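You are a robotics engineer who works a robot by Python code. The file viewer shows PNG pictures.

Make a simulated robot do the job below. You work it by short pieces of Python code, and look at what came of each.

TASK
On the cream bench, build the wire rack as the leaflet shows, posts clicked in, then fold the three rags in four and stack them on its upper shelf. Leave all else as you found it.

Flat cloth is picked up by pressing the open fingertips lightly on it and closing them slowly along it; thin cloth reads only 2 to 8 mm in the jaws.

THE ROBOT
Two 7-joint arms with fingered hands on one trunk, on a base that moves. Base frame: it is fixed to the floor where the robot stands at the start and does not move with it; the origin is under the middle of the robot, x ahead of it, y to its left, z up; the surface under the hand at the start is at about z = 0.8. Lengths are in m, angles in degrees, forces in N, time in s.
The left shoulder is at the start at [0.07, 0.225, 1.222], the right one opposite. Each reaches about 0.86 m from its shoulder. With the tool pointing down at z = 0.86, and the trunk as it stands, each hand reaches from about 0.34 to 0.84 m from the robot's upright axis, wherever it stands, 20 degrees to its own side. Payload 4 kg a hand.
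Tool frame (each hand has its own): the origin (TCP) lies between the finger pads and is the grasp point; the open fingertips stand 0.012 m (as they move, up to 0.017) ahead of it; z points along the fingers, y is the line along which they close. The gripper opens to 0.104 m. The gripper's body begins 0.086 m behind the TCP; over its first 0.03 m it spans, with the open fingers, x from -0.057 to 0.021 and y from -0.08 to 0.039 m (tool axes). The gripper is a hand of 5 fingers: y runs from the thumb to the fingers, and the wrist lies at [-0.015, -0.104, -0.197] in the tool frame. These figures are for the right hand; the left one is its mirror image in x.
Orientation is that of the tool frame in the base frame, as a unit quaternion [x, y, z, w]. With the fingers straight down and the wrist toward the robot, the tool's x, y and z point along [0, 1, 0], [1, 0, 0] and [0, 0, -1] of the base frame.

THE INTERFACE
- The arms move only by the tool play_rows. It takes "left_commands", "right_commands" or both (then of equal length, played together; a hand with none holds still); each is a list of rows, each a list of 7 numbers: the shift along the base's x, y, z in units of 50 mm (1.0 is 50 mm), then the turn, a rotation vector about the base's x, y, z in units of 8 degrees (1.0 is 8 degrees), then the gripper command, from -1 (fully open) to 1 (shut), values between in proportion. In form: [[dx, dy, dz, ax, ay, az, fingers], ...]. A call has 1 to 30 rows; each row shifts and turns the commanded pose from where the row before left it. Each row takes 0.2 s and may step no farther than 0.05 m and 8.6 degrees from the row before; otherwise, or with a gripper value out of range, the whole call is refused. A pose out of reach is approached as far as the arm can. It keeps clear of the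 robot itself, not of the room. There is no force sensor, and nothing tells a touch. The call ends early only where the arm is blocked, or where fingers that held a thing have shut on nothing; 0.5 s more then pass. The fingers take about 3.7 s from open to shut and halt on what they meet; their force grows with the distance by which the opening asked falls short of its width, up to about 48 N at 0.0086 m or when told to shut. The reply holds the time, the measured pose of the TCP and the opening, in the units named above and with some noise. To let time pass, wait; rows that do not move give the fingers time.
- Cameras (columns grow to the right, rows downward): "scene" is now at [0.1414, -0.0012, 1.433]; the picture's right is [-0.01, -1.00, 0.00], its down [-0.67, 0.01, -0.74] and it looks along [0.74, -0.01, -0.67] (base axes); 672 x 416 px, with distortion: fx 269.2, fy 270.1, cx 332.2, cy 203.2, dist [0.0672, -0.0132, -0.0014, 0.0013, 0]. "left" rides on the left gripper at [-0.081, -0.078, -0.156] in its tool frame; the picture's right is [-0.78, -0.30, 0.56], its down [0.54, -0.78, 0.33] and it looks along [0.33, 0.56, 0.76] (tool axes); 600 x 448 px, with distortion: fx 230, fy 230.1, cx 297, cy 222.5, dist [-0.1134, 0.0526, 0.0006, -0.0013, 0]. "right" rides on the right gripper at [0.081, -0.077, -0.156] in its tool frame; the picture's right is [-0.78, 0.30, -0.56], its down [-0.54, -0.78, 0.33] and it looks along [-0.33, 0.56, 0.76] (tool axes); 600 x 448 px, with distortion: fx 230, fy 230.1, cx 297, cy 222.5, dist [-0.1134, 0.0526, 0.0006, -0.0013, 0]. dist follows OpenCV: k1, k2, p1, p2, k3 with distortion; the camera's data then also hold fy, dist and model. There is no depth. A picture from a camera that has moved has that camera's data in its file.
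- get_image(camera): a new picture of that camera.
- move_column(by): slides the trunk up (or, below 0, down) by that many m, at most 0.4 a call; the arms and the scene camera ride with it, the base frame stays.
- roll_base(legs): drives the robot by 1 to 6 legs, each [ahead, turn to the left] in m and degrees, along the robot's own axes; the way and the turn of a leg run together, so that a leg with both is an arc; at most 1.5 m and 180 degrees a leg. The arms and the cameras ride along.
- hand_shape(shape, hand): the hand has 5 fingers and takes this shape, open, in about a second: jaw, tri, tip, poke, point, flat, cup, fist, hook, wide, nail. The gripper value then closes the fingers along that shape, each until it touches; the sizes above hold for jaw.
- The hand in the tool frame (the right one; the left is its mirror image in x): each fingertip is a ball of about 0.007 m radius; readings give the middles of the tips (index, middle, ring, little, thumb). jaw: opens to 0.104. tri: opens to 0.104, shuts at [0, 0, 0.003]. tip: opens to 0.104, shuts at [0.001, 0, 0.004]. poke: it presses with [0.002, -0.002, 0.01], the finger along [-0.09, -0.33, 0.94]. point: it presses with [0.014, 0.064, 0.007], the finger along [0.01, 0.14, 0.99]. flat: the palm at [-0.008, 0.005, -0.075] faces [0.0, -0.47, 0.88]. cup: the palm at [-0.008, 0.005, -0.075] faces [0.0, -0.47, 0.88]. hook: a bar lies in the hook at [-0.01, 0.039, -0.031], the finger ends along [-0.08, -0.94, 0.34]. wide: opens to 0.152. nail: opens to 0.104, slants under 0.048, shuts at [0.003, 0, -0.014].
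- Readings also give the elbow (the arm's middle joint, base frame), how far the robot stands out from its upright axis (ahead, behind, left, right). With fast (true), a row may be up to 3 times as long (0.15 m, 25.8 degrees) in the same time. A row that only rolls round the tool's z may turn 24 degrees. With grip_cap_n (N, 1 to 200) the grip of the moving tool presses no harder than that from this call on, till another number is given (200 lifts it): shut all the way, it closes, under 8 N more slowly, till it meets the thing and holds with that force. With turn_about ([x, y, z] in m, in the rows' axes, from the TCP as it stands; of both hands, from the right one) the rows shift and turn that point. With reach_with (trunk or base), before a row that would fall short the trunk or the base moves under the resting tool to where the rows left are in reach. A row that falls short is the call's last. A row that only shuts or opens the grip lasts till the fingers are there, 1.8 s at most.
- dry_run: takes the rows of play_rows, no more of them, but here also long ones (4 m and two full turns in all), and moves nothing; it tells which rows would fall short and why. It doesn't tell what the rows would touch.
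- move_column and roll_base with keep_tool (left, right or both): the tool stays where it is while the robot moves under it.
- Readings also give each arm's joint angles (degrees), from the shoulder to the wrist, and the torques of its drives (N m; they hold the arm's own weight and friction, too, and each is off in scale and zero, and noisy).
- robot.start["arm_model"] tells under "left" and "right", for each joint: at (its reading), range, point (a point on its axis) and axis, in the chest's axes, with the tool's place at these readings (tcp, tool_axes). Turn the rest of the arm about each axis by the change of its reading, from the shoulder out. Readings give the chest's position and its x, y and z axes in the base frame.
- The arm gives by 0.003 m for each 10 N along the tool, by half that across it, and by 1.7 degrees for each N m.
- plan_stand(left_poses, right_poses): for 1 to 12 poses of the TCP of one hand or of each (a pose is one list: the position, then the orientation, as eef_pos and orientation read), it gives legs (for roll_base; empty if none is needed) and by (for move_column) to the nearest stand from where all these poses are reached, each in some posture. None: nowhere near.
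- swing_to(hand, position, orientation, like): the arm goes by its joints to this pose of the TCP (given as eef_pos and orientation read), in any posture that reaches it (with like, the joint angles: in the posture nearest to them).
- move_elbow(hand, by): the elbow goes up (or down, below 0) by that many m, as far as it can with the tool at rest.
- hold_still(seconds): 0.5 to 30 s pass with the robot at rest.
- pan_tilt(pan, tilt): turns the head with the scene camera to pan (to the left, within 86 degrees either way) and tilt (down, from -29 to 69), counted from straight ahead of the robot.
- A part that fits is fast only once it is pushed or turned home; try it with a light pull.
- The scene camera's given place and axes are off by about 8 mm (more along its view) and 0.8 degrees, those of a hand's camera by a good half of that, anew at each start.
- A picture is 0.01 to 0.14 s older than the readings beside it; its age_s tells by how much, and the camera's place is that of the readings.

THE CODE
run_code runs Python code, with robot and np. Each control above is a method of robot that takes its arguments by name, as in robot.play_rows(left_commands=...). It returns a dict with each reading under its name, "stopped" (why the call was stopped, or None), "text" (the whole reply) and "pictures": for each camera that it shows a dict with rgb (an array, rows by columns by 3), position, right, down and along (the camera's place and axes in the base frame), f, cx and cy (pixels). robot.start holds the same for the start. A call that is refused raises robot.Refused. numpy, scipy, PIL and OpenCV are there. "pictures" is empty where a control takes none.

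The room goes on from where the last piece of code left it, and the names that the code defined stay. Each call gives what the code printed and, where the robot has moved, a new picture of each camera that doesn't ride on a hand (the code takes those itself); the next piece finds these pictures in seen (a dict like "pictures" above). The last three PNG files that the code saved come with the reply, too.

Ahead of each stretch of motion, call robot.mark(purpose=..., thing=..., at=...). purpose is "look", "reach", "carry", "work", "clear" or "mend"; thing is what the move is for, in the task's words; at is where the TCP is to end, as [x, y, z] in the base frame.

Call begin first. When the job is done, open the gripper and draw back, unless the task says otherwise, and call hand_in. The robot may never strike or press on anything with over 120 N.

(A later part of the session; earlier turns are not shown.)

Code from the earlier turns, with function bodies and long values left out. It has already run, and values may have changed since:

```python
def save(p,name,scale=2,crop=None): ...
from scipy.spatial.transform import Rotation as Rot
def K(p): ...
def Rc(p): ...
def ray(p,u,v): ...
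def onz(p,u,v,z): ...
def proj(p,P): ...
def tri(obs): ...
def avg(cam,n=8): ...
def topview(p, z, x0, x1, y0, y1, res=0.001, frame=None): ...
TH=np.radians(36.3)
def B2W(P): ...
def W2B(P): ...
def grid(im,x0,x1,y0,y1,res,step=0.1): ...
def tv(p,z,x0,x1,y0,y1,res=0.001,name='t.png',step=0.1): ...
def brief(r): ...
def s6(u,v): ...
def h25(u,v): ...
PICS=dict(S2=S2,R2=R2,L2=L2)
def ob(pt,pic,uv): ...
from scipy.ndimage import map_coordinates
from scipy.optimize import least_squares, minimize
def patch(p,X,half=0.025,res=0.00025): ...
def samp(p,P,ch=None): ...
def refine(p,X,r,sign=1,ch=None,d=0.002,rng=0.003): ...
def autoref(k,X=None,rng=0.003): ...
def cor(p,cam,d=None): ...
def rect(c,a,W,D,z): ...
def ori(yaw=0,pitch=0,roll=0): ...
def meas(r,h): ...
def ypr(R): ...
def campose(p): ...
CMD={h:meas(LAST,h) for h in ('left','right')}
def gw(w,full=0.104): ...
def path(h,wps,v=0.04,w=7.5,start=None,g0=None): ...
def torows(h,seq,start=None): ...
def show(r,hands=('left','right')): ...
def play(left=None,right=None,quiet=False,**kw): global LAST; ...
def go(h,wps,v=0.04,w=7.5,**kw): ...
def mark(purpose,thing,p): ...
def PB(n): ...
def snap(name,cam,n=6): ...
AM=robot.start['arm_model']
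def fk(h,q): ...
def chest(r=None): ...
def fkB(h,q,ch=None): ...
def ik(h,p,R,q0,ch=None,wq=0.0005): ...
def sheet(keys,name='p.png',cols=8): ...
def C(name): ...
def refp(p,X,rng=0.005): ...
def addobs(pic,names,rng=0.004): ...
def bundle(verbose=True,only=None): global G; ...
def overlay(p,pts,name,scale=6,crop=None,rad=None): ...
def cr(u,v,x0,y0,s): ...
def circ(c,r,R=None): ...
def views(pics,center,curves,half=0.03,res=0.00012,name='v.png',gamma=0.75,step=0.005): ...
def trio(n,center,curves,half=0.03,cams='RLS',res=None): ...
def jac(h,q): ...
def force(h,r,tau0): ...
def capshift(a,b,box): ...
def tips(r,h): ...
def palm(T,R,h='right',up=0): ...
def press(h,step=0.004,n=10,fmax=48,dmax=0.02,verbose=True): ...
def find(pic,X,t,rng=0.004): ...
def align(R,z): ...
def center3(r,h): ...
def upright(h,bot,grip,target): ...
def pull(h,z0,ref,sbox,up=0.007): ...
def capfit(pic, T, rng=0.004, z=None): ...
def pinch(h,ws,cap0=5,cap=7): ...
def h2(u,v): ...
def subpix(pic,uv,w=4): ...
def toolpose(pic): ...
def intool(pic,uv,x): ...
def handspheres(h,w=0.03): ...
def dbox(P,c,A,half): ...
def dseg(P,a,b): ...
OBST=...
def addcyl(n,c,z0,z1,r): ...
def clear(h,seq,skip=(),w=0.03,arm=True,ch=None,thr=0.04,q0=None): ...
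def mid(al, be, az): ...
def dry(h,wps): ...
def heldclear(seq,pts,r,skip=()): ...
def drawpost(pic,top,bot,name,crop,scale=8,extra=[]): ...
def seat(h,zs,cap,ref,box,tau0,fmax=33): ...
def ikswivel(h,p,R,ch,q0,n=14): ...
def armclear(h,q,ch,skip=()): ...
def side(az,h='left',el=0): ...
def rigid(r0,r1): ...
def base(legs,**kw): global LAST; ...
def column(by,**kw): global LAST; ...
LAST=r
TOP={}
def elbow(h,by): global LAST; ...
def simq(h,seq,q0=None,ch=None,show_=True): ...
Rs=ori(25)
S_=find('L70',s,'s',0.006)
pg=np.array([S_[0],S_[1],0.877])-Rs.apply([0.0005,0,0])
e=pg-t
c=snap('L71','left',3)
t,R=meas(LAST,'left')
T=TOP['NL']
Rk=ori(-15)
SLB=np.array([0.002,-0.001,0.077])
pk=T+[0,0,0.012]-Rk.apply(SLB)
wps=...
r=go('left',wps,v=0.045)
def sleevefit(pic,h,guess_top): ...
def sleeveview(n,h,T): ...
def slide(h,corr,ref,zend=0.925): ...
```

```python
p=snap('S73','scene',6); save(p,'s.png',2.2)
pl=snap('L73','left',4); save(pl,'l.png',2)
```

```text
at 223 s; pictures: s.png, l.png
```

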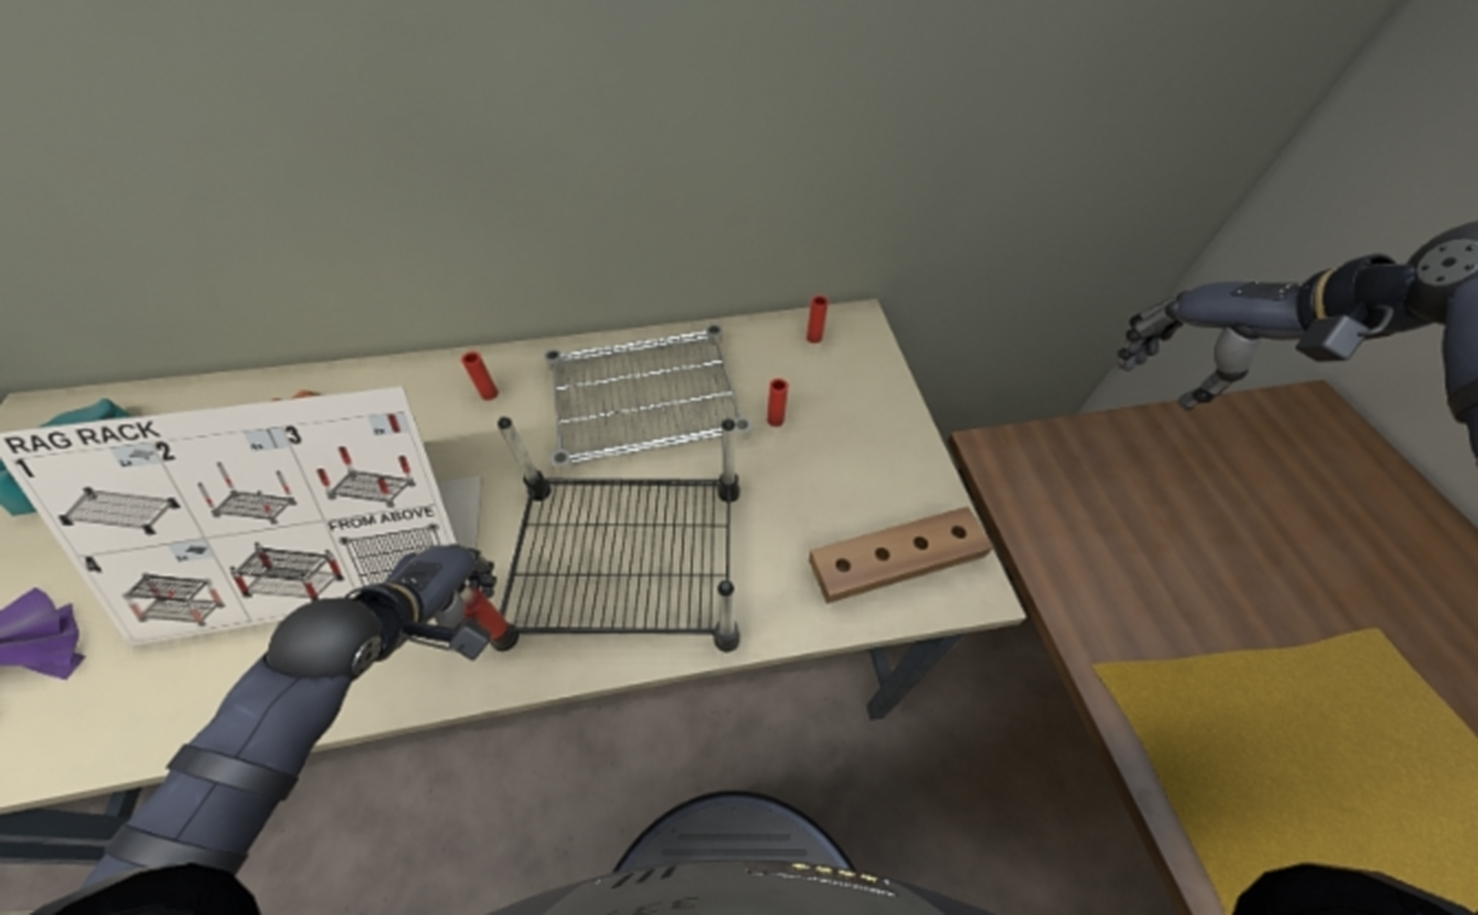

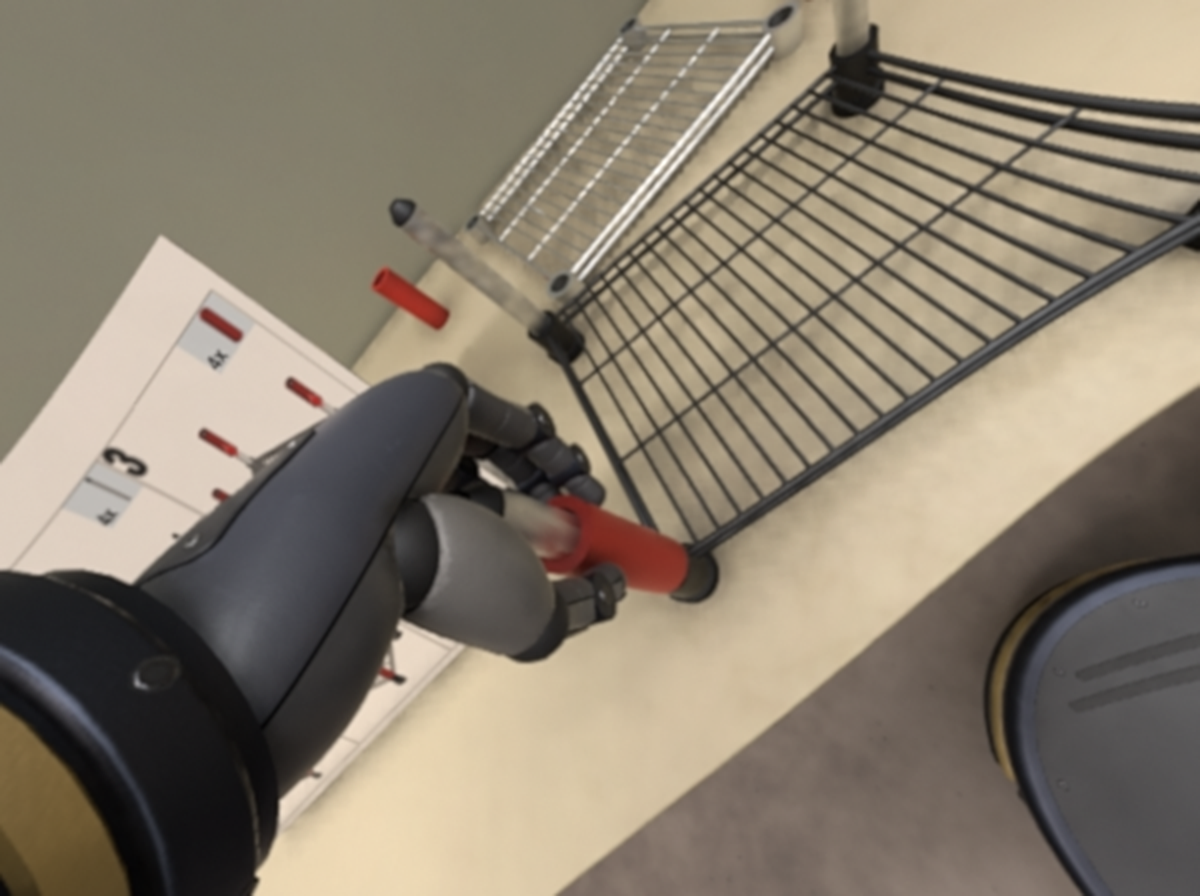

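```python
p0=CMD['left'][0].copy()
mark('clear','sleeve',p0+[0,0,0.16])
go('left',[dict(g=gw(0.05),n=2,gnow=True),dict(p=p0+[0,0,0.02],n=1),dict(p=p0+[0,0,0.09],v=0.035),dict(p=p0+[0.03,0.01,0.17],v=0.045)])
p=snap('S74','scene',6); save(p,'s.png',4,(180,120,460,320))
for k in TOP: print(k,TOP[k],capfit('S74',TOP[k]))
for n,s in dict(s1=[0.778,0.544,0.891],s2=[1.269,0.4005,0.891],s3=[1.384,0.582,0.891]).items(): print(n,find('S74',np.array(s),'s'))
```

```text
t 225.8 stopped None
  left p [0.863  0.1021 1.0954] err mm [ 0.5 -0.4  0.4] ypr [-14.5   0.1   0.3] w 0.0486 q [-9.8, 38.7, 0.9, 137.1, 28.6, -83.0, 22.4]
FL [0.8705 0.3217 0.987 ] [0.8705 0.3217 0.987 ]
NL [0.83   0.0948 0.987 ] [0.8298 0.0951 0.987 ]
FR [1.1659 0.2682 0.987 ] [1.1657 0.2682 0.987 ]
NR [1.1256 0.042  0.987 ] [1.1251 0.0418 0.987 ]
s1 [0.7779 0.5439 0.891 ]
s2 [1.2705 0.4016 0.891 ]
s3 [1.3853 0.5834 0.891 ]
at 226 s; pictures: scene, s.png
```

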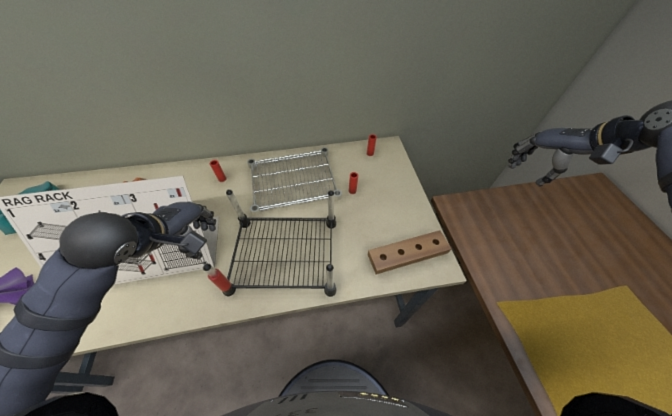

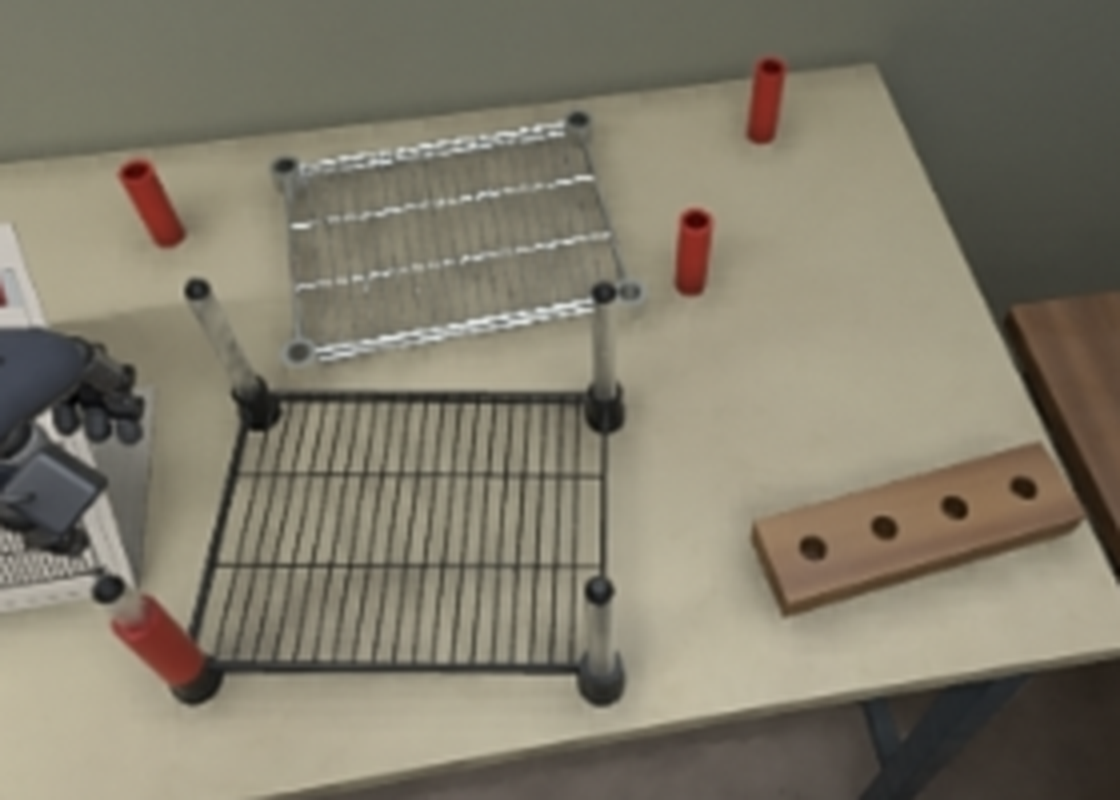

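```python
c,A=chest(); x,y,hd=LAST['robot x, y, heading']; ax=W2B([x,y,0]); print(c,A.round(3),ax,hd-np.degrees(TH))
h0=np.radians(hd-np.degrees(TH)); Q0=Rot.from_euler('z',h0)
def axis():
    x,y,hd=LAST['robot x, y, heading']; a=W2B([x,y,0]); return a[0],a[1],hd-np.degrees(TH)
print(axis())
H0=np.degrees(np.arctan2(A[1,0],A[0,0])); print('chest heading',H0)
OFFC=Rot.from_euler('z',-H0,degrees=True).apply(c-[ax[0],ax[1],c[2]]); print(OFFC)
def mkch(u,v,hd,z):
    Q=Rot.from_euler('z',hd+90,degrees=True); return np.array([u,v,z])+Q.apply(OFFC), Q.as_matrix()
print({h:AM[h]['range'] for h in AM})
def best(h,p,R,ch,n=10):
    lo,hi=np.array(AM[h]['range']).T; s=ikswivel(h,np.array(p,float),R,ch,LAST[h+'_joint angles'],n)
    if not s: return None
    m=[np.minimum(q-lo,hi-q).min() for q in s]; i=int(np.argmax(m)); return s[i].round(0),round(m[i]),fkB(h,s[i],ch)[2][3].round(2),armclear(h,s[i],ch)
for st in [(1.08,-0.20,0,1.30),(1.08,-0.22,0,1.26)]:
    ch=mkch(*st); print(st)
    for nm,h,p,yw in [('s1','left',[0.778,0.544,0.877],30),('FL','left',[0.8705,0.3217,1.08],0),('FLlow','left',[0.8705,0.3217,0.925],0),('s2','right',[1.27,0.40,0.877],10),('s3','right',[1.385,0.583,0.877],0),('FR','right',[1.166,0.268,1.08],20),('NR','right',[1.125,0.042,1.08],60),('NR','right',[1.125,0.042,1.08],90),('NRlow','right',[1.125,0.042,0.925],90),('NR L','left',[1.125,0.042,1.08],-70),('NR Llow','left',[1.125,0.042,0.925],-70),('FL R','right',[0.8705,0.3217,1.08],40)]:
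        print(' ',nm,yw,best(h,p,ori(yw),ch))
```

```text
[ 1.0702 -0.3386  1.4218] [[ 0.167 -0.986  0.   ]
 [ 0.986  0.167  0.001]
 [-0.001  0.     1.   ]] [ 1.0655 -0.3405  0.    ] -9.599999999999998
(np.float64(1.065519254592143), np.float64(-0.3404787336874416), np.float64(-9.599999999999998))
chest heading 80.39829097690902
[ 0.0027 -0.0043  0.    ]
{'left': [[-66.0, 170.0], [-23.0, 147.0], [-147.0, 147.0], [2.0, 144.0], [-164.0, 164.0], [-115.0, 115.0], [-172.0, 172.0]], 'right': [[-66.0, 170.0], [-23.0, 147.0], [-147.0, 147.0], [2.0, 144.0], [-164.0, 164.0], [-115.0, 115.0], [-172.0, 172.0]]}
(1.08, -0.2, 0, 1.3)
  s1 30 (array([ 55.,  17., -44.,  38.,  16., -56.,  51.]), 36, array([0.78, 0.14, 1.13]), ('leaflet', -0.009))
  FL 0 (array([ 52.,  51., -48., 122.,  44., -90.,  54.]), 22, array([0.61, 0.05, 1.17]), ('leaflet', 0.188))
  FLlow 0 (array([ 13.,  26., -20., 113.,  14., -81.,  27.]), 31, array([ 0.72, -0.04,  1.01]), ('postNL', 0.041))
  s2 10 (array([ 37.,  35., -51.,  89.,  29., -59.,  35.]), 55, array([1.49, 0.05, 1.08]), ('postFR', 0.114))
  s3 0 None
  FR 20 (array([ 67.,  41., -70., 128.,  47., -86.,  60.]), 16, array([1.51, 0.12, 1.21]), ('postFR', 0.259))
  NR 60 None
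  NR 90 None
  NRlow 90 (array([ 37.,  47., -80., 138.,  47., -58.,  -5.]), 6, array([1.54, 0.02, 1.11]), ('postNR', 0.121))
  NR L -70 None
  NR Llow -70 (array([ -6.,  12., -49., 135.,  14., -86., -15.]), 9, array([ 0.81, -0.15,  0.97]), ('postNR', 0.121))
  FL R 40 (array([ 85.,  -6., -88.,  78.,  57., -66.,  49.]), 17, array([1.25, 0.2 , 1.27]), ('leaflet', 0.231))
(1.08, -0.22, 0, 1.26)
  s1 30 (array([ 61.,  16., -44.,  34.,  18., -58.,  48.]), 32, array([0.78, 0.14, 1.12]), ('leaflet', -0.012))
  FL 0 (array([ 59.,  49., -49., 118.,  48., -92.,  52.]), 23, array([0.62, 0.06, 1.16]), ('leaflet', 0.185))
  FLlow 0 (array([ 25.,  34., -29., 112.,  22., -83.,  36.]), 32, array([ 0.68, -0.02,  1.02]), ('postNL', 0.054))
  s2 10 (array([ 50.,  39., -64.,  89.,  37., -58.,  41.]), 55, array([1.5 , 0.06, 1.1 ]), ('postFR', 0.114))
  s3 0 None
  FR 20 (array([ 75.,  41., -70., 124.,  54., -85.,  58.]), 20, array([1.51, 0.11, 1.2 ]), ('postFR', 0.259))
  NR 60 None
  NR 90 None
  NRlow 90 (array([ 45.,  47., -79., 140.,  55., -60.,  -3.]), 4, array([1.54, 0.03, 1.1 ]), ('postNR', 0.121))
  NR L -70 None
  NR Llow -70 (array([  1.,   8., -48., 137.,  19., -95., -12.]), 7, array([ 0.83, -0.13,  0.93]), ('postNR', 0.121))
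  FL R 40 (array([ 90.,  -7., -87.,  73.,  64., -65.,  45.]), 16, array([1.25, 0.18, 1.26]), ('leaflet', 0.231))
at 226 s; pictures: none, as the robot has not moved
```

```python
def rr(h,p,R,ch,n=4):
    b=best(h,p,R,ch,n); return None if b is None else b[1]
print('now',axis())
for st in [(1.066,-0.34,-9.6,1.25),(1.072,-0.30,-9.6,1.30),(1.072,-0.30,-9.6,1.36),(1.078,-0.27,-9.6,1.42),(1.078,-0.27,-9.6,1.36)]:
    ch=mkch(*st); print(st,[(nm,yw,rr(h,p,ori(yw),ch)) for nm,h,p,yw in [('s2','right',[1.27,0.40,0.877],5),('NR','right',[1.125,0.042,1.08],25),('NR','right',[1.125,0.042,1.08],60),('NRlow','right',[1.125,0.042,0.925],25),('NRlow','right',[1.125,0.042,0.925],60)]])
for st in [(1.10,-0.17,0,1.32),(1.10,-0.19,0,1.28),(1.12,-0.17,-3,1.36)]:
    ch=mkch(*st); print(st)
    for nm,h,p,yw in [('s1','left',[0.778,0.544,0.877],30),('s1','left',[0.778,0.544,0.877],50),('s3','right',[1.385,0.583,0.877],-5)]:
        print(' ',nm,yw,best(h,p,ori(yw),ch))
```

```text
now (np.float64(1.065519254592143), np.float64(-0.3404787336874416), np.float64(-9.599999999999998))
(1.066, -0.34, -9.6, 1.25) [('s2', 5, 25), ('NR', 25, 0), ('NR', 60, 15), ('NRlow', 25, 15), ('NRlow', 60, 22)]
(1.072, -0.3, -9.6, 1.3) [('s2', 5, 29), ('NR', 25, 0), ('NR', 60, 9), ('NRlow', 25, 15), ('NRlow', 60, 20)]
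(1.072, -0.3, -9.6, 1.36) [('s2', 5, 24), ('NR', 25, 6), ('NR', 60, 12), ('NRlow', 25, 23), ('NRlow', 60, 27)]
(1.078, -0.27, -9.6, 1.42) [('s2', 5, 19), ('NR', 25, 7), ('NR', 60, 11), ('NRlow', 25, 29), ('NRlow', 60, 32)]
(1.078, -0.27, -9.6, 1.36) [('s2', 5, 29), ('NR', 25, 2), ('NR', 60, 7), ('NRlow', 25, 19), ('NRlow', 60, 23)]
(1.1, -0.17, 0, 1.32)
  s1 30 (array([ 51.,  25., -50.,  49.,  20., -57.,  56.]), 47, array([0.76, 0.15, 1.14]), ('leaflet', -0.01))
  s1 50 (array([ 53.,  17., -45.,  40.,   9., -66.,  73.]), 38, array([0.8 , 0.17, 1.14]), ('leaflet', 0.012))
  s3 -5 (array([ 59.,  18., -56.,  30.,  44., -40.,  20.]), 28, array([1.41, 0.18, 1.16]), ('wall', 0.152))
(1.1, -0.19, 0, 1.28)
  s1 30 (array([ 56.,  24., -51.,  47.,  23., -59.,  53.]), 45, array([0.76, 0.14, 1.12]), ('leaflet', -0.017))
  s1 50 (array([ 58.,  16., -46.,  37.,  11., -68.,  70.]), 35, array([0.8 , 0.16, 1.12]), ('leaflet', 0.009))
  s3 -5 (array([ 64.,  16., -56.,  26.,  46., -42.,  16.]), 24, array([1.4 , 0.18, 1.15]), ('wall', 0.152))
(1.12, -0.17, -3, 1.36)
  s1 30 (array([ 46.,  26., -43.,  43.,  18., -50.,  53.]), 41, array([0.78, 0.15, 1.16]), ('leaflet', 0.004))
  s1 50 (array([ 47.,  15., -26.,  34.,  -5., -59.,  67.]), 32, array([0.84, 0.17, 1.16]), ('leaflet', 0.031))
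  s3 -5 None
at 226 s; pictures: none, as the robot has not moved
```

```python
s2=np.array([1.2705,0.4016,0.891])
mark('reach','sleeve',[*s2[:2],0.93])
base([[0.075,0]])
snap('S75','scene',5)
for k in TOP: print(k,(capfit('S75',TOP[k])-TOP[k]).round(4))
for n,s in dict(s1=[0.778,0.544,0.891],s2=s2,s3=[1.385,0.583,0.891]).items(): print(n,find('S75',np.array(s),'s',0.006))
OBST.pop('s4',None); addcyl('s4',TOP['NL'],0.84,0.935,0.015)
R=ori(5)
wps=[dict(p=[1.33,0.36,1.03],R=R,g=gw(0.048)),dict(p=[*s2[:2],0.96]),dict(p=[*s2[:2],0.93],v=0.02)]
seq=path('right',wps,v=0.045); simq('right',seq); clear('right',seq,w=0.048)
```

```text
t 227.4 stopped None
left B [0.8751 0.1772 1.0949] w 0.0486 q [-9.8, 38.7, 1.0, 136.9, 28.8, -82.8, 22.3] elb [ 0.6643 -0.148   1.165 ]
right B [1.6241 0.2158 1.1199] w 0.049 q [27.8, 54.2, -10.3, 79.7, 74.4, -72.5, -34.1] elb [ 1.5962 -0.1699  1.258 ]
base [ 1.078 -0.264] hd -9.599999999999998 chest z 1.4218
FL [-0.0004 -0.0009  0.    ]
NL [-0.0011 -0.0015  0.    ]
FR [ 0.0006 -0.0011  0.    ]
NR [-0.0003 -0.0014  0.    ]
s1 [0.778  0.5437 0.891 ]
s2 [1.2703 0.4014 0.891 ]
s3 [1.385  0.5824 0.891 ]
q end [ 43.   2. -37.  44.  19. -45.  12.] max step 10.0 min margin 25.0 joint 2 err 0.0 elbow [1.36 0.   1.19]
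clearance (m,row,sphere of 84): {'s2': (0.0291, 12, 68)} q end [ 43.   2. -37.  44.  19. -45.  12.]
at 227 s; pictures: scene
```

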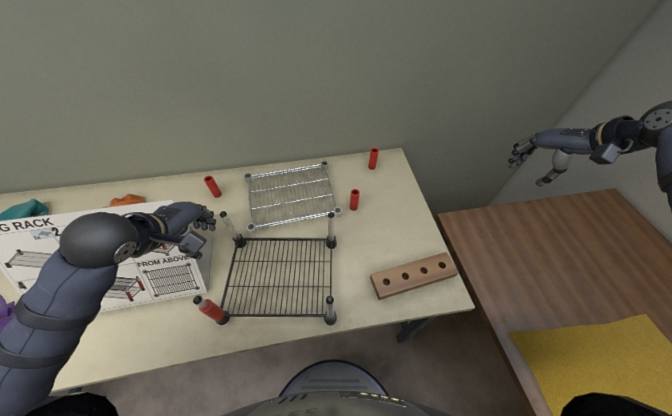

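```python
go('right',wps,v=0.045)
p=snap('R76','right',4); save(p,'r.png',2.4)
sR=find('R76',s2,'s'); print(sR)
t,Rm=meas(LAST,'right'); print('in tool',Rm.inv().apply(sR-t), tips(LAST,'right'), center3(LAST,'right'))
views(['R76','S75'],sR,[(circ(sR,0.015),(0,255,0)),(circ(sR,0.0096),(0,255,0))],half=0.03)
```

```text
t 230.5 stopped None
  right p [1.2698 0.4017 0.9313] err mm [-0.7  0.1  1.3] ypr [ 5.   0.2 -0.2] w 0.0483 q [43.2, 2.5, -37.2, 44.6, 18.7, -44.8, 12.5]
[1.2694 0.399  0.891 ]
in tool [ 0.0008 -0.0028  0.0403] [[6.2, 31.0, 3.3], [-10.6, 31.5, 4.2], [0.3, -32.3, 3.2]] (array([-0.0031, -0.0001]), np.float64(0.03242691671557817))
at 230 s; pictures: scene, r.png, v.png
```

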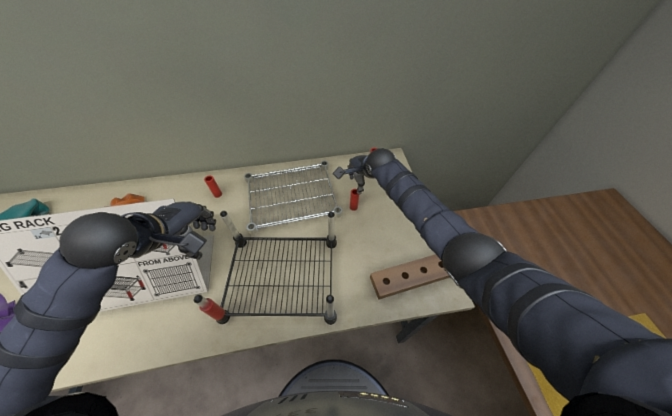

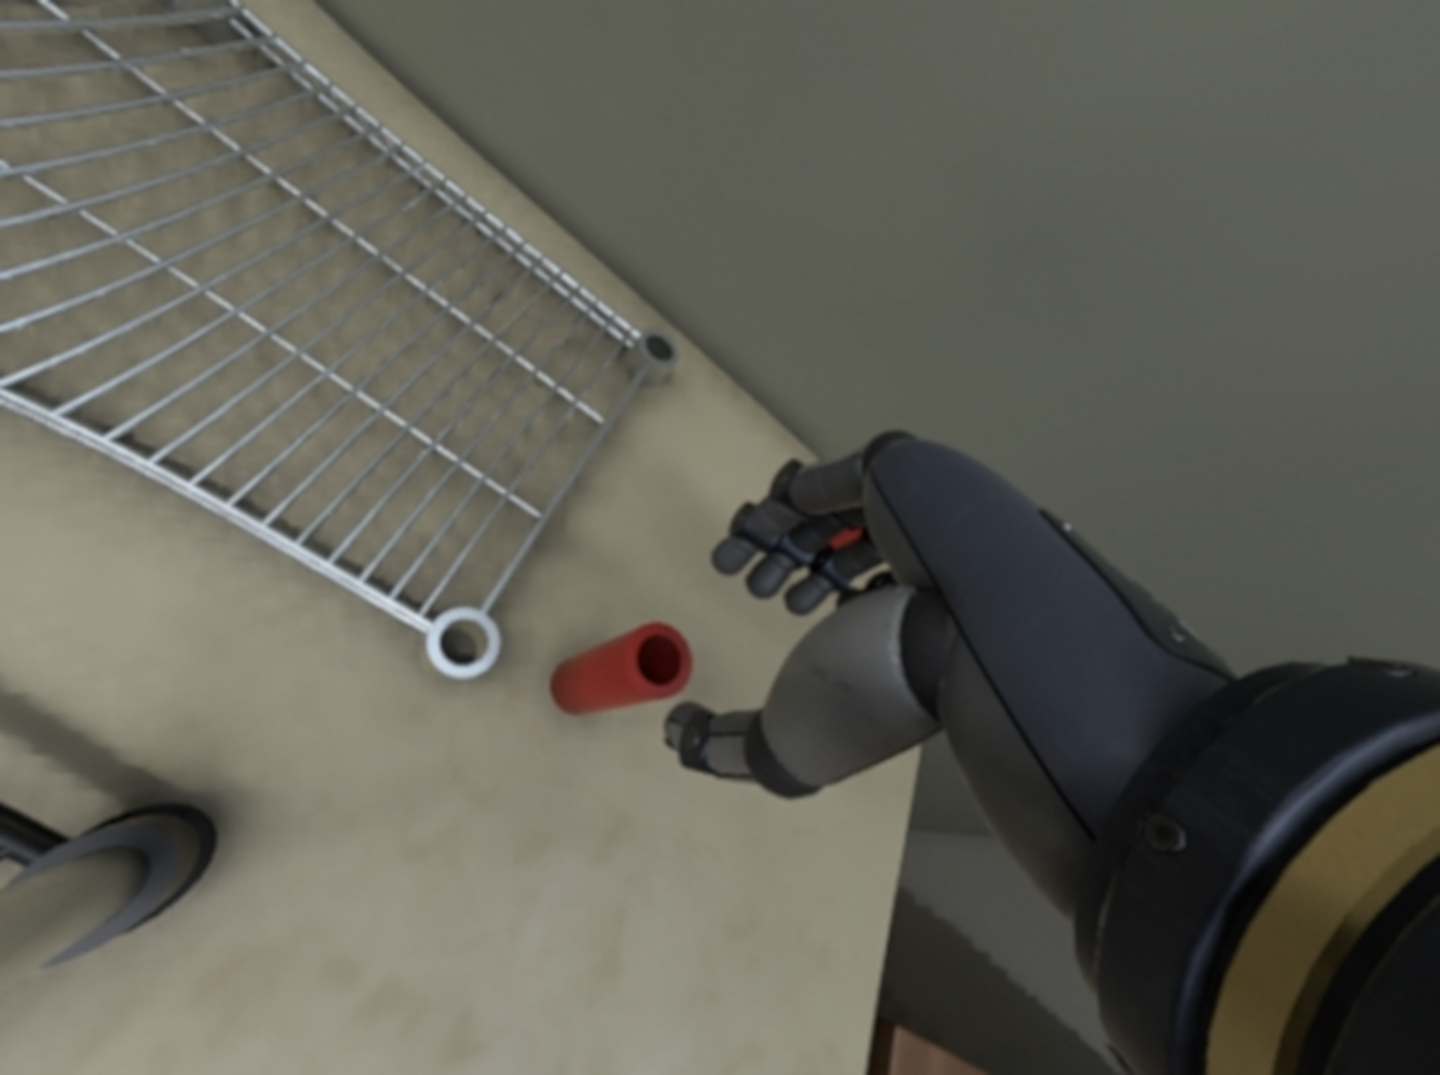

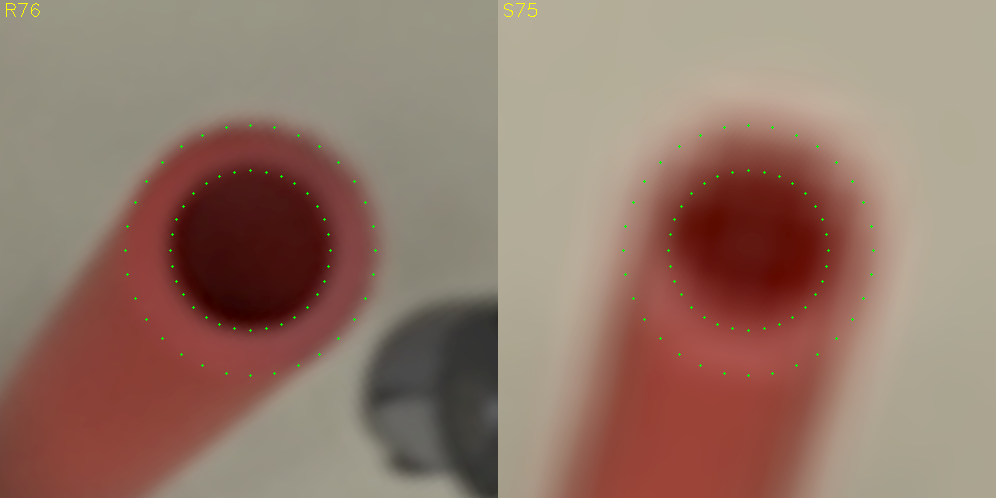

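```python
def sleevepick(h,s,R,zg=0.877):
    sg=1 if h=='left' else -1
    err=meas(LAST,h)[0]-CMD[h][0]; err[2]=0
    p=np.array([s[0],s[1],zg])-R.apply([0.0008*sg,-0.0005,0])-err*0.7
    mark('reach','sleeve',p)
    r=go(h,[dict(p=[p[0],p[1],0.905],v=0.03),dict(p=p,v=0.015)]+[dict(g=gw(w),gnow=True) for w in (0.043,0.039,0.035,0.031,0.027)]+[dict(g=1,gnow=True,n=2)],grip_cap_n=4)
    print(tips(r,h),center3(r,h)); return p
p=sleevepick('right',[1.2696,0.3995],ori(5))
c=snap('R77','right',3); save(c,'r.png',5,(200,180,400,340))
```

```text
t 234.1 stopped None
  right p [1.2691 0.3989 0.8782] err mm [-0.1 -1.   1.2] ypr [ 5.   0.2 -0.2] w 0.0281 q [46.0, -2.6, -37.0, 25.9, 20.5, -31.6, 8.1]
[[6.0, 21.9, 3.5], [-11.1, 23.1, 3.0], [-0.3, -19.8, 2.7]] (array([-0.004 ,  0.0021]), np.float64(0.02219004468727823))
at 234 s; pictures: scene, r.png
```

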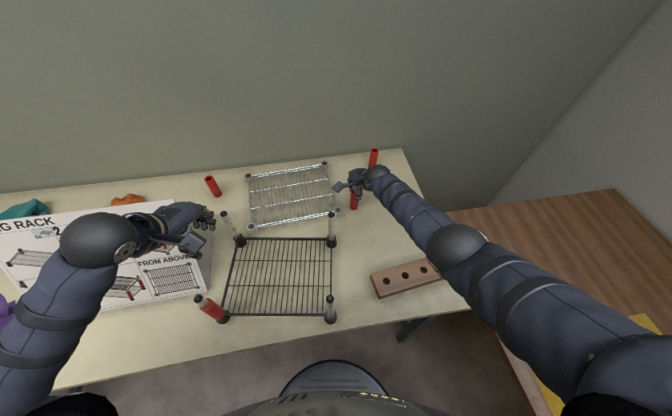

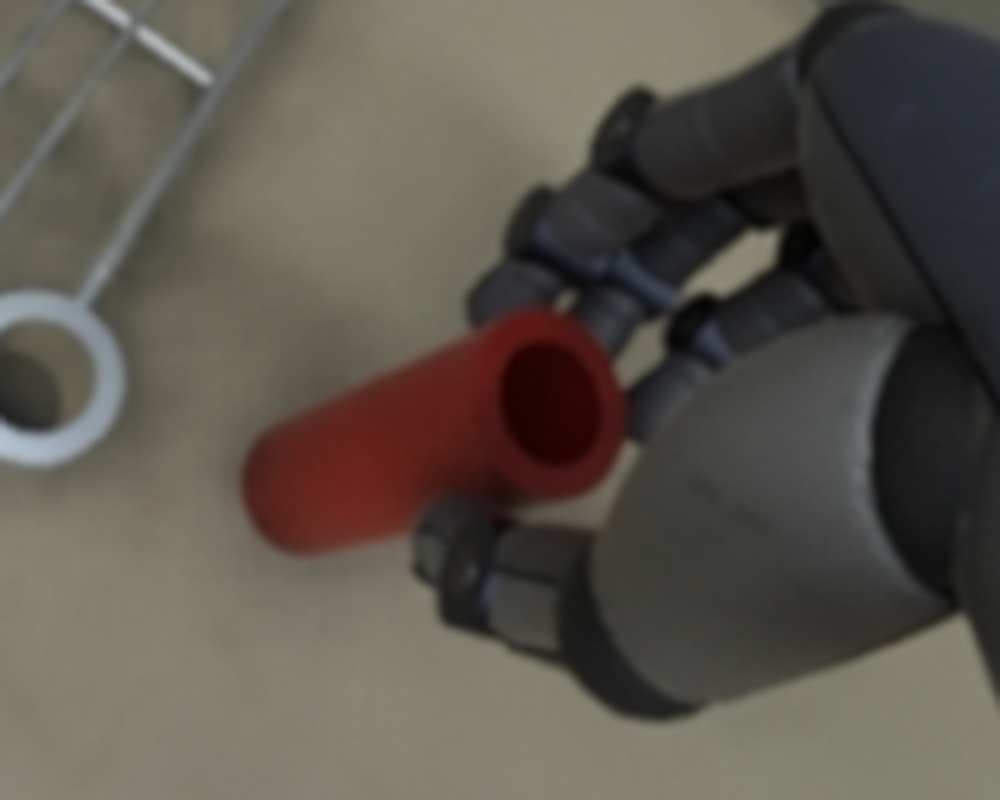

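```python
def redness(p):
    a=p['rgb'].astype(float); return (a[...,0]-0.5*(a[...,1]+a[...,2]))/(a.sum(2)/3+20)
def footfit(pic,B,rng=0.005):
    p=C(pic); im=redness(p); o=W2B(p['position']); d=(o-B)[:2]; a0=np.arctan2(d[1],d[0]); th=a0+np.radians(np.linspace(-85,85,30)); U=np.stack([np.cos(th),np.sin(th),0*th],1)
    def f(a):
        c=B+[a[0],a[1],0]; g=lambda r:map_coordinates(im,proj(p,B2W(c+U*r)).T[::-1],order=1,mode='nearest'); return -np.mean(g(0.0138)-g(0.0162))
    g=np.arange(-rng,rng+1e-9,0.001); a=min(([i,j] for i in g for j in g),key=f)
    a=minimize(f,a,method='Nelder-Mead',options=dict(xatol=3e-5,fatol=1e-5,initial_simplex=np.array(a)+np.array([[0,0],[5e-4,0],[0,5e-4]]))).x
    return B+[a[0],a[1],0]
def heldsleeve(pic,h,zt=None,zb=None):
    t,R=meas(LAST,h); sg=1 if h=='left' else -1
    T0=t+R.apply([0.002*sg,0,-0.0135]); B0=t+R.apply([0.002*sg,0,0.0775])
    if zt: T0[2]=zt; B0[2]=zt-0.091
    T=find(pic,T0,'s',0.005); B=footfit(pic,B0)
    a,b=R.inv().apply(T-t),R.inv().apply(B-t); print('top tool',a*1e3,'foot tool',b*1e3); return T,B,a,b
T,B,a,b=heldsleeve('R77','right',0.891)
views(['R77'],B,[(circ(B,0.015),(0,255,0)),(circ(T,0.0096),(0,255,0)),(circ(T,0.015),(255,255,0))],half=0.06,res=0.00015)
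R=ori(55); Tn=TOP['NR']+[-0.0003,-0.0008,0]
pe=Tn+[0,0,0.012]-R.apply(b)
p0=CMD['right'][0]
wps=[dict(p=p0+[0,0,0.012],v=0.012),dict(p=p0+[0.0,-0.02,0.08],v=0.035),dict(p=[1.25,0.22,1.07],R=ori(30)),dict(p=pe+[0.02,0.03,0.012],R=R),dict(p=pe,v=0.02)]
seq=path('right',wps); simq('right',seq); clear('right',seq); heldclear(seq,np.linspace(a,b,6),0.015,skip=('s2',))
simq('right',seq+path('right',[dict(p=[*pe[:2],0.925])],start=seq[-1][:2]))
```

```text
top tool [ -0.9749   2.0598 -12.7902] foot tool [-1.5131  2.7383 78.2146]
q end [ 17.  25. -53. 135.  30. -83.   5.] max step 13.0 min margin 9.0 joint 4 err 0.0 elbow [ 1.46 -0.15  1.13]
clearance (m,row,sphere of 84): {'s2': (-0.0002, 0, 68)} q end [ 17.  25. -53. 135.  30. -83.   5.]
held bench -0.0042 0
held postNR -0.0075 15
q end [  8.  28. -58. 113.  23. -56.  -4.] max step 13.0 min margin 9.0 joint 4 err 0.0 elbow [ 1.46 -0.21  1.13]
at 234 s; pictures: v.png
```

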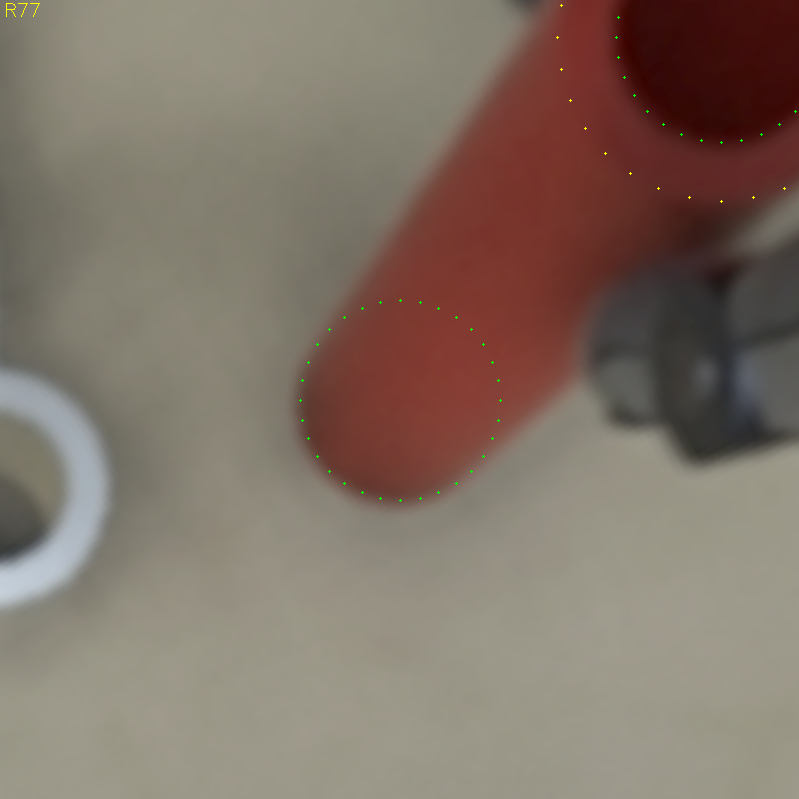

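```python
mark('carry','sleeve',[*pe[:2],0.925])
go('right',wps)
def sleevecheck(n,h,Tn):
    P=h[0].upper()+str(n); snap(P,h,3); snap('S'+str(n),'scene',4)
    T,B,a,b=heldsleeve(P,h); k=capfit(P,Tn); k2=capfit('S'+str(n),Tn); print('foot',B,'top',T,'cap hand',k,'cap scene',k2, tips(LAST,h))
    views([P,'S'+str(n)],Tn,[(circ(k,0.0045),(0,255,0)),(circ(k-[0,0,0.007],0.009),(0,255,0)),(circ(B,0.015),(255,0,255)),(circ(T,0.0095),(255,255,0))],half=0.04,res=0.00014,gamma=0.6)
    return T,B,k,k2
T,B,k,k2=sleevecheck(78,'right',Tn)
```

```text
t 237.9 stopped None
  right p [1.1261 0.0379 1.0783] err mm [-0.6 -0.5  1.1] ypr [54.8 -0.1  0. ] w 0.0243 q [19.6, 26.6, -55.7, 134.8, 30.7, -82.2, 7.7]
top tool [ -0.81     1.9121 -13.5038] foot tool [-1.0602  1.1005 77.4978]
foot [1.1259 0.0393 1.0008] top [1.125  0.0397 1.0918] cap hand [1.1243 0.0394 0.987 ] cap scene [1.1341 0.039  0.987 ] [[6.2, 20.9, 3.2], [-10.9, 20.9, 4.1], [0.0, -19.1, 3.1]]
at 238 s; pictures: scene, v.png
```

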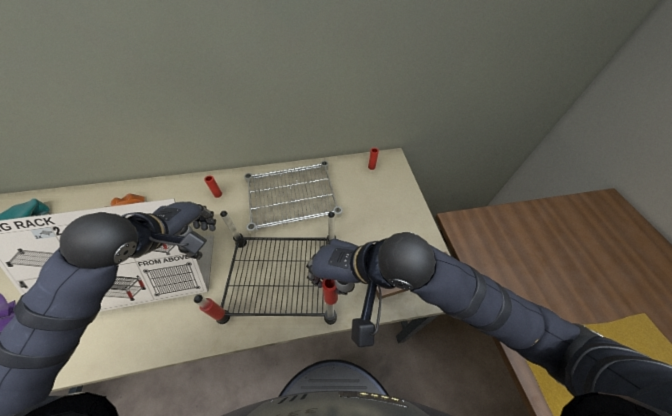

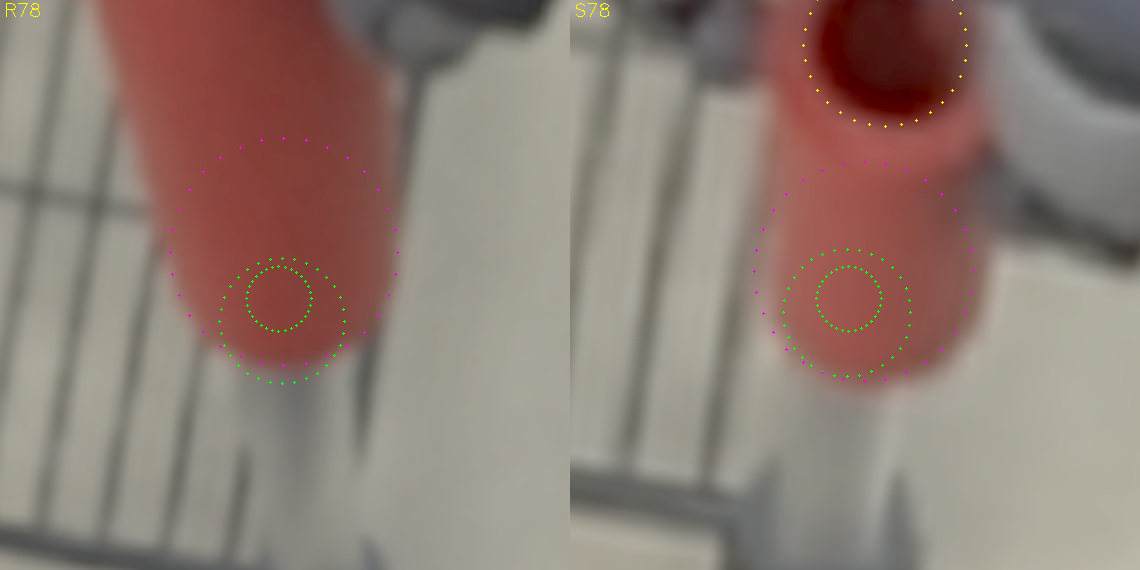

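```python
ok=slide('right',(-0.001,0.0015),PICS['R78'],zend=0.926); print(ok)
```

```text
[1.1254 0.0395 1.0436] (-0.25, 0.0, 0.84) [[6.2, 20.9, 3.2], [-10.9, 20.9, 4.1], [0.0, -19.1, 3.1]]
[1.1248 0.0392 0.9269] (-10.0, 10.0, 0.37) [[6.2, 20.9, 3.2], [-10.9, 20.9, 4.1], [0.0, -19.1, 3.1]] None
True
at 241 s; pictures: scene, r.png
```

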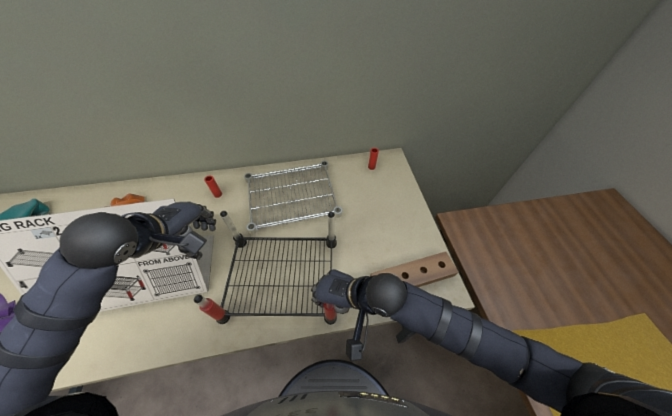

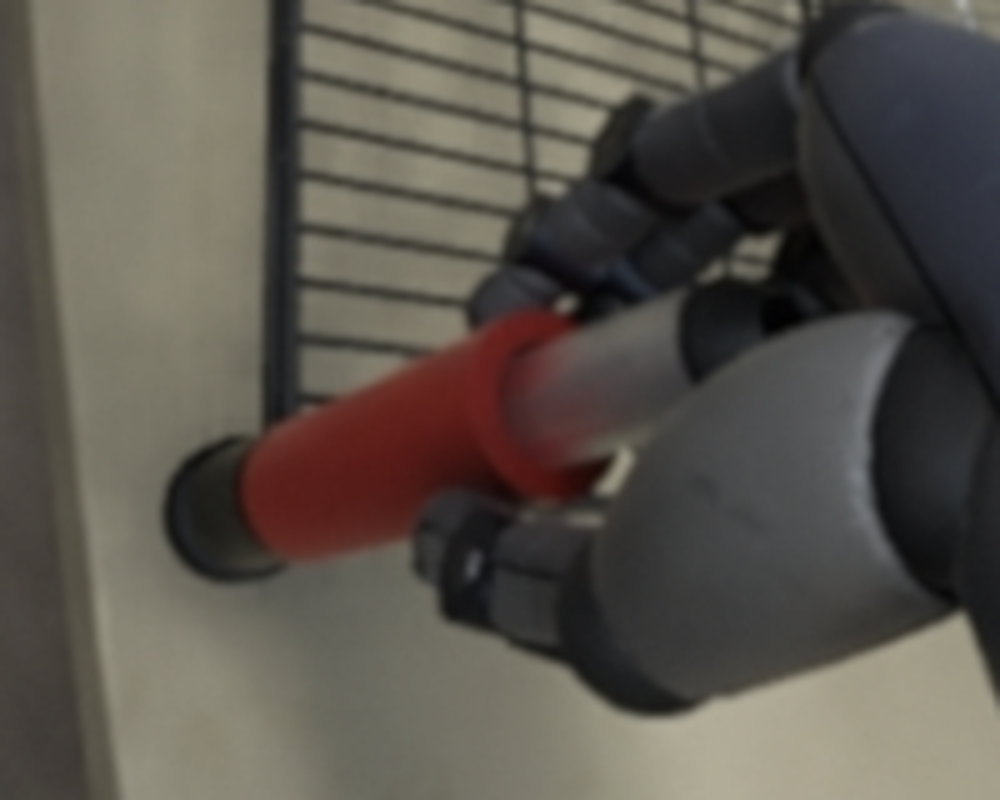

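```python
OBST.pop('s2',None); addcyl('s2',TOP['NR'],0.84,0.935,0.015)
def arc(st,d,turn):
    u,v,hd=st[:3]; a=np.radians(hd); t=np.radians(turn); ch_=d*(np.sinc(t/2/np.pi)); m=a+t/2
    return (u-np.sin(m)*ch_,v+np.cos(m)*ch_,hd+turn)
def carry(stA,stB,p,R):
    Q=Rot.from_euler('z',stB[2]-stA[2],degrees=True); return np.array([stB[0],stB[1],stB[3]])+Q.apply(np.array(p)-[stA[0],stA[1],stA[3]]),Q*R
stA=(*axis(),LAST['chest position'][2]); stB=(*arc(stA,0.08,7.6),1.27); print(stA,stB)
chB=mkch(*stB)
s1=np.array([0.778,0.5438,0.891]); s3=np.array([1.385,0.582,0.891])
pL,RL=carry(stB,stA,[0.88,0.44,1.02],ori(40)); pR,RR=carry(stB,stA,[1.37,0.50,1.0],ori(0)); print(pL,pR)
p0=CMD['right'][0]
wR=[dict(g=gw(0.05),n=2,gnow=True),dict(p=p0+[0,0,0.02],n=1),dict(p=p0+[0,0,0.09],v=0.035),dict(p=p0+[0.04,0.04,0.13]),dict(p=pR,R=RR,g=gw(0.048),v=0.048)]
sR=path('right',wR); QR=simq('right',sR); clear('right',sR,w=0.05)
sL=path('left',[dict(p=pL,R=RL,g=gw(0.048),n=10)]); QL=simq('left',sL); clear('left',sL,w=0.05)
for yw in (45,55,65):
    s=path('left',[dict(p=[*s1[:2],0.96],R=ori(yw)),dict(p=[*s1[:2],0.877])],start=(np.array([0.88,0.44,1.02]),ori(40))); simq('left',s,QL[-1],chB); clear('left',s,w=0.048,ch=chB,q0=QL[-1])
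s=path('right',[dict(p=[*s3[:2],0.96],R=ori(-3)),dict(p=[*s3[:2],0.877])],start=(np.array([1.37,0.50,1.0]),ori(0))); simq('right',s,QR[-1],chB); clear('right',s,w=0.048,ch=chB,q0=QR[-1])
```

```text
(np.float64(1.0779024772687267), np.float64(-0.26433179812111585), np.float64(-9.599999999999998), 1.4221) (np.float64(1.0859810554952374), np.float64(-0.1847996773491703), np.float64(-1.9999999999999982), 1.27)
[0.9564 0.3822 1.1721] [1.45   0.3769 1.1521]
q end [ 51.  28. -32.  76.  33. -76.  19.] max step 10.0 min margin 16.0 joint 4 err 0.0 elbow [ 1.5  -0.02  1.25]
clearance (m,row,sphere of 84): {'postNR': (0.0113, 0, 9), 's2': (0.0097, 1, 0)} q end [ 51.  28. -32.  76.  33. -76.  19.]
q end [  42.   12.  -22.   94.   -7. -109.   52.] max step 7.0 min margin 6.0 joint 6 err 0.0 elbow [0.85 0.08 1.19]
clearance (m,row,sphere of 84): {} q end [  42.   12.  -22.   94.   -7. -109.   52.]
q end [ 48.  13. -19.  50.  -7. -72.  56.] max step 11.0 min margin 11.0 joint 6 err 0.0 elbow [0.81 0.15 1.07]
clearance (m,row,sphere of 84): {'postNL': (0.0221, 0, 84), 'leaflet': (0.0007, 6, 88), 's1': (0.008, 6, 68)} q end [ 48.  13. -19.  50.  -7. -72.  56.]
q end [ 51.  11. -19.  44. -12. -76.  66.] max step 13.0 min margin 10.0 joint 6 err 0.0 elbow [0.82 0.16 1.08]
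clearance (m,row,sphere of 84): {'postNL': (0.023, 0, 84), 'leaflet': (0.016, 6, 87), 's1': (0.008, 6, 68)} q end [ 51.  11. -19.  44. -12. -76.  66.]
q end [ 56.   8. -19.  35. -16. -78.  76.] max step 16.0 min margin 9.0 joint 6 err 0.0 elbow [0.84 0.18 1.1 ]
clearance (m,row,sphere of 84): {'postNL': (0.0243, 0, 84), 'leaflet': (0.0278, 6, 87), 's1': (0.0081, 6, 68)} q end [ 56.   8. -19.  35. -16. -78.  76.]
q end [ 62.  12. -34.  25.  33. -46.   5.] max step 15.0 min margin 23.0 joint 4 err 0.0 elbow [1.39 0.17 1.13]
clearance (m,row,sphere of 84): {'wall': (0.033, 5, 21), 's3': (0.008, 5, 68)} q end [ 62.  12. -34.  25.  33. -46.   5.]
at 241 s; pictures: none, as the robot has not moved
```

```python
mark('clear','sleeve',p0+[0.04,0.04,0.13])
play(right=sR[:6],quiet=True)
mark('reach','sleeve',[*s3[:2],0.93])
play(left=sL,right=sR[6:])
base([[0.08,7.6]])
column(-0.15)
p=snap('S79','scene',5); save(p,'s.png',2)
for k in TOP: print(k,(capfit('S79',TOP[k])-TOP[k]).round(4))
pl=snap('L79','left',3); pr=snap('R79','right',3); save(pl,'l.png',2); save(pr,'r.png',2)
print(find('L79',s1,'s',0.006),find('R79',s3,'s',0.006))
```

```text
t 247.4 stopped None
  left p [0.9557 0.3808 1.1723] err mm [-0.6 -1.4  0.2] ypr [32.3  0.1 -0.1] w 0.0479 q [41.5, 12.0, -21.6, 94.6, -7.4, -109.3, 51.8]
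  right p [1.4498 0.3774 1.1529] err mm [-0.2  0.5  0.8] ypr [-7.3  0.2 -0. ] w 0.0479 q [51.2, 27.7, -31.6, 76.5, 33.0, -76.2, 18.4]
t 249.1 stopped None
left B [0.8797 0.4482 1.1668] w 0.0479 q [41.6, 11.9, -21.6, 94.3, -7.4, -109.2, 51.8] elb [0.815  0.1247 1.192 ]
right B [1.3698 0.5093 1.1467] w 0.0479 q [51.2, 27.6, -31.6, 76.2, 33.0, -76.2, 18.4] elb [1.4695 0.1154 1.249 ]
base [ 1.0905 -0.1851] hd -2.0999999999999943 chest z 1.422
t 251.5 stopped None
left B [0.8795 0.4404 1.0223] w 0.0479 q [41.7, 12.0, -21.5, 94.4, -7.4, -109.2, 51.8] elb [0.815  0.1247 1.042 ]
right B [1.3698 0.5016 1.003 ] w 0.0479 q [51.2, 27.7, -31.5, 76.3, 33.0, -76.2, 18.4] elb [1.4703 0.1148 1.099 ]
base [ 1.0905 -0.1852] hd -2.0999999999999943 chest z 1.2719
FL [-0.0001  0.0002  0.    ]
NL [-0.0007  0.0006  0.    ]
FR [0.0005 0.0001 0.    ]
NR [0.0002 0.0002 0.    ]
[0.7796 0.5429 0.891 ] [1.3845 0.5803 0.891 ]
at 251 s; pictures: scene, s.png, l.png, r.png
```

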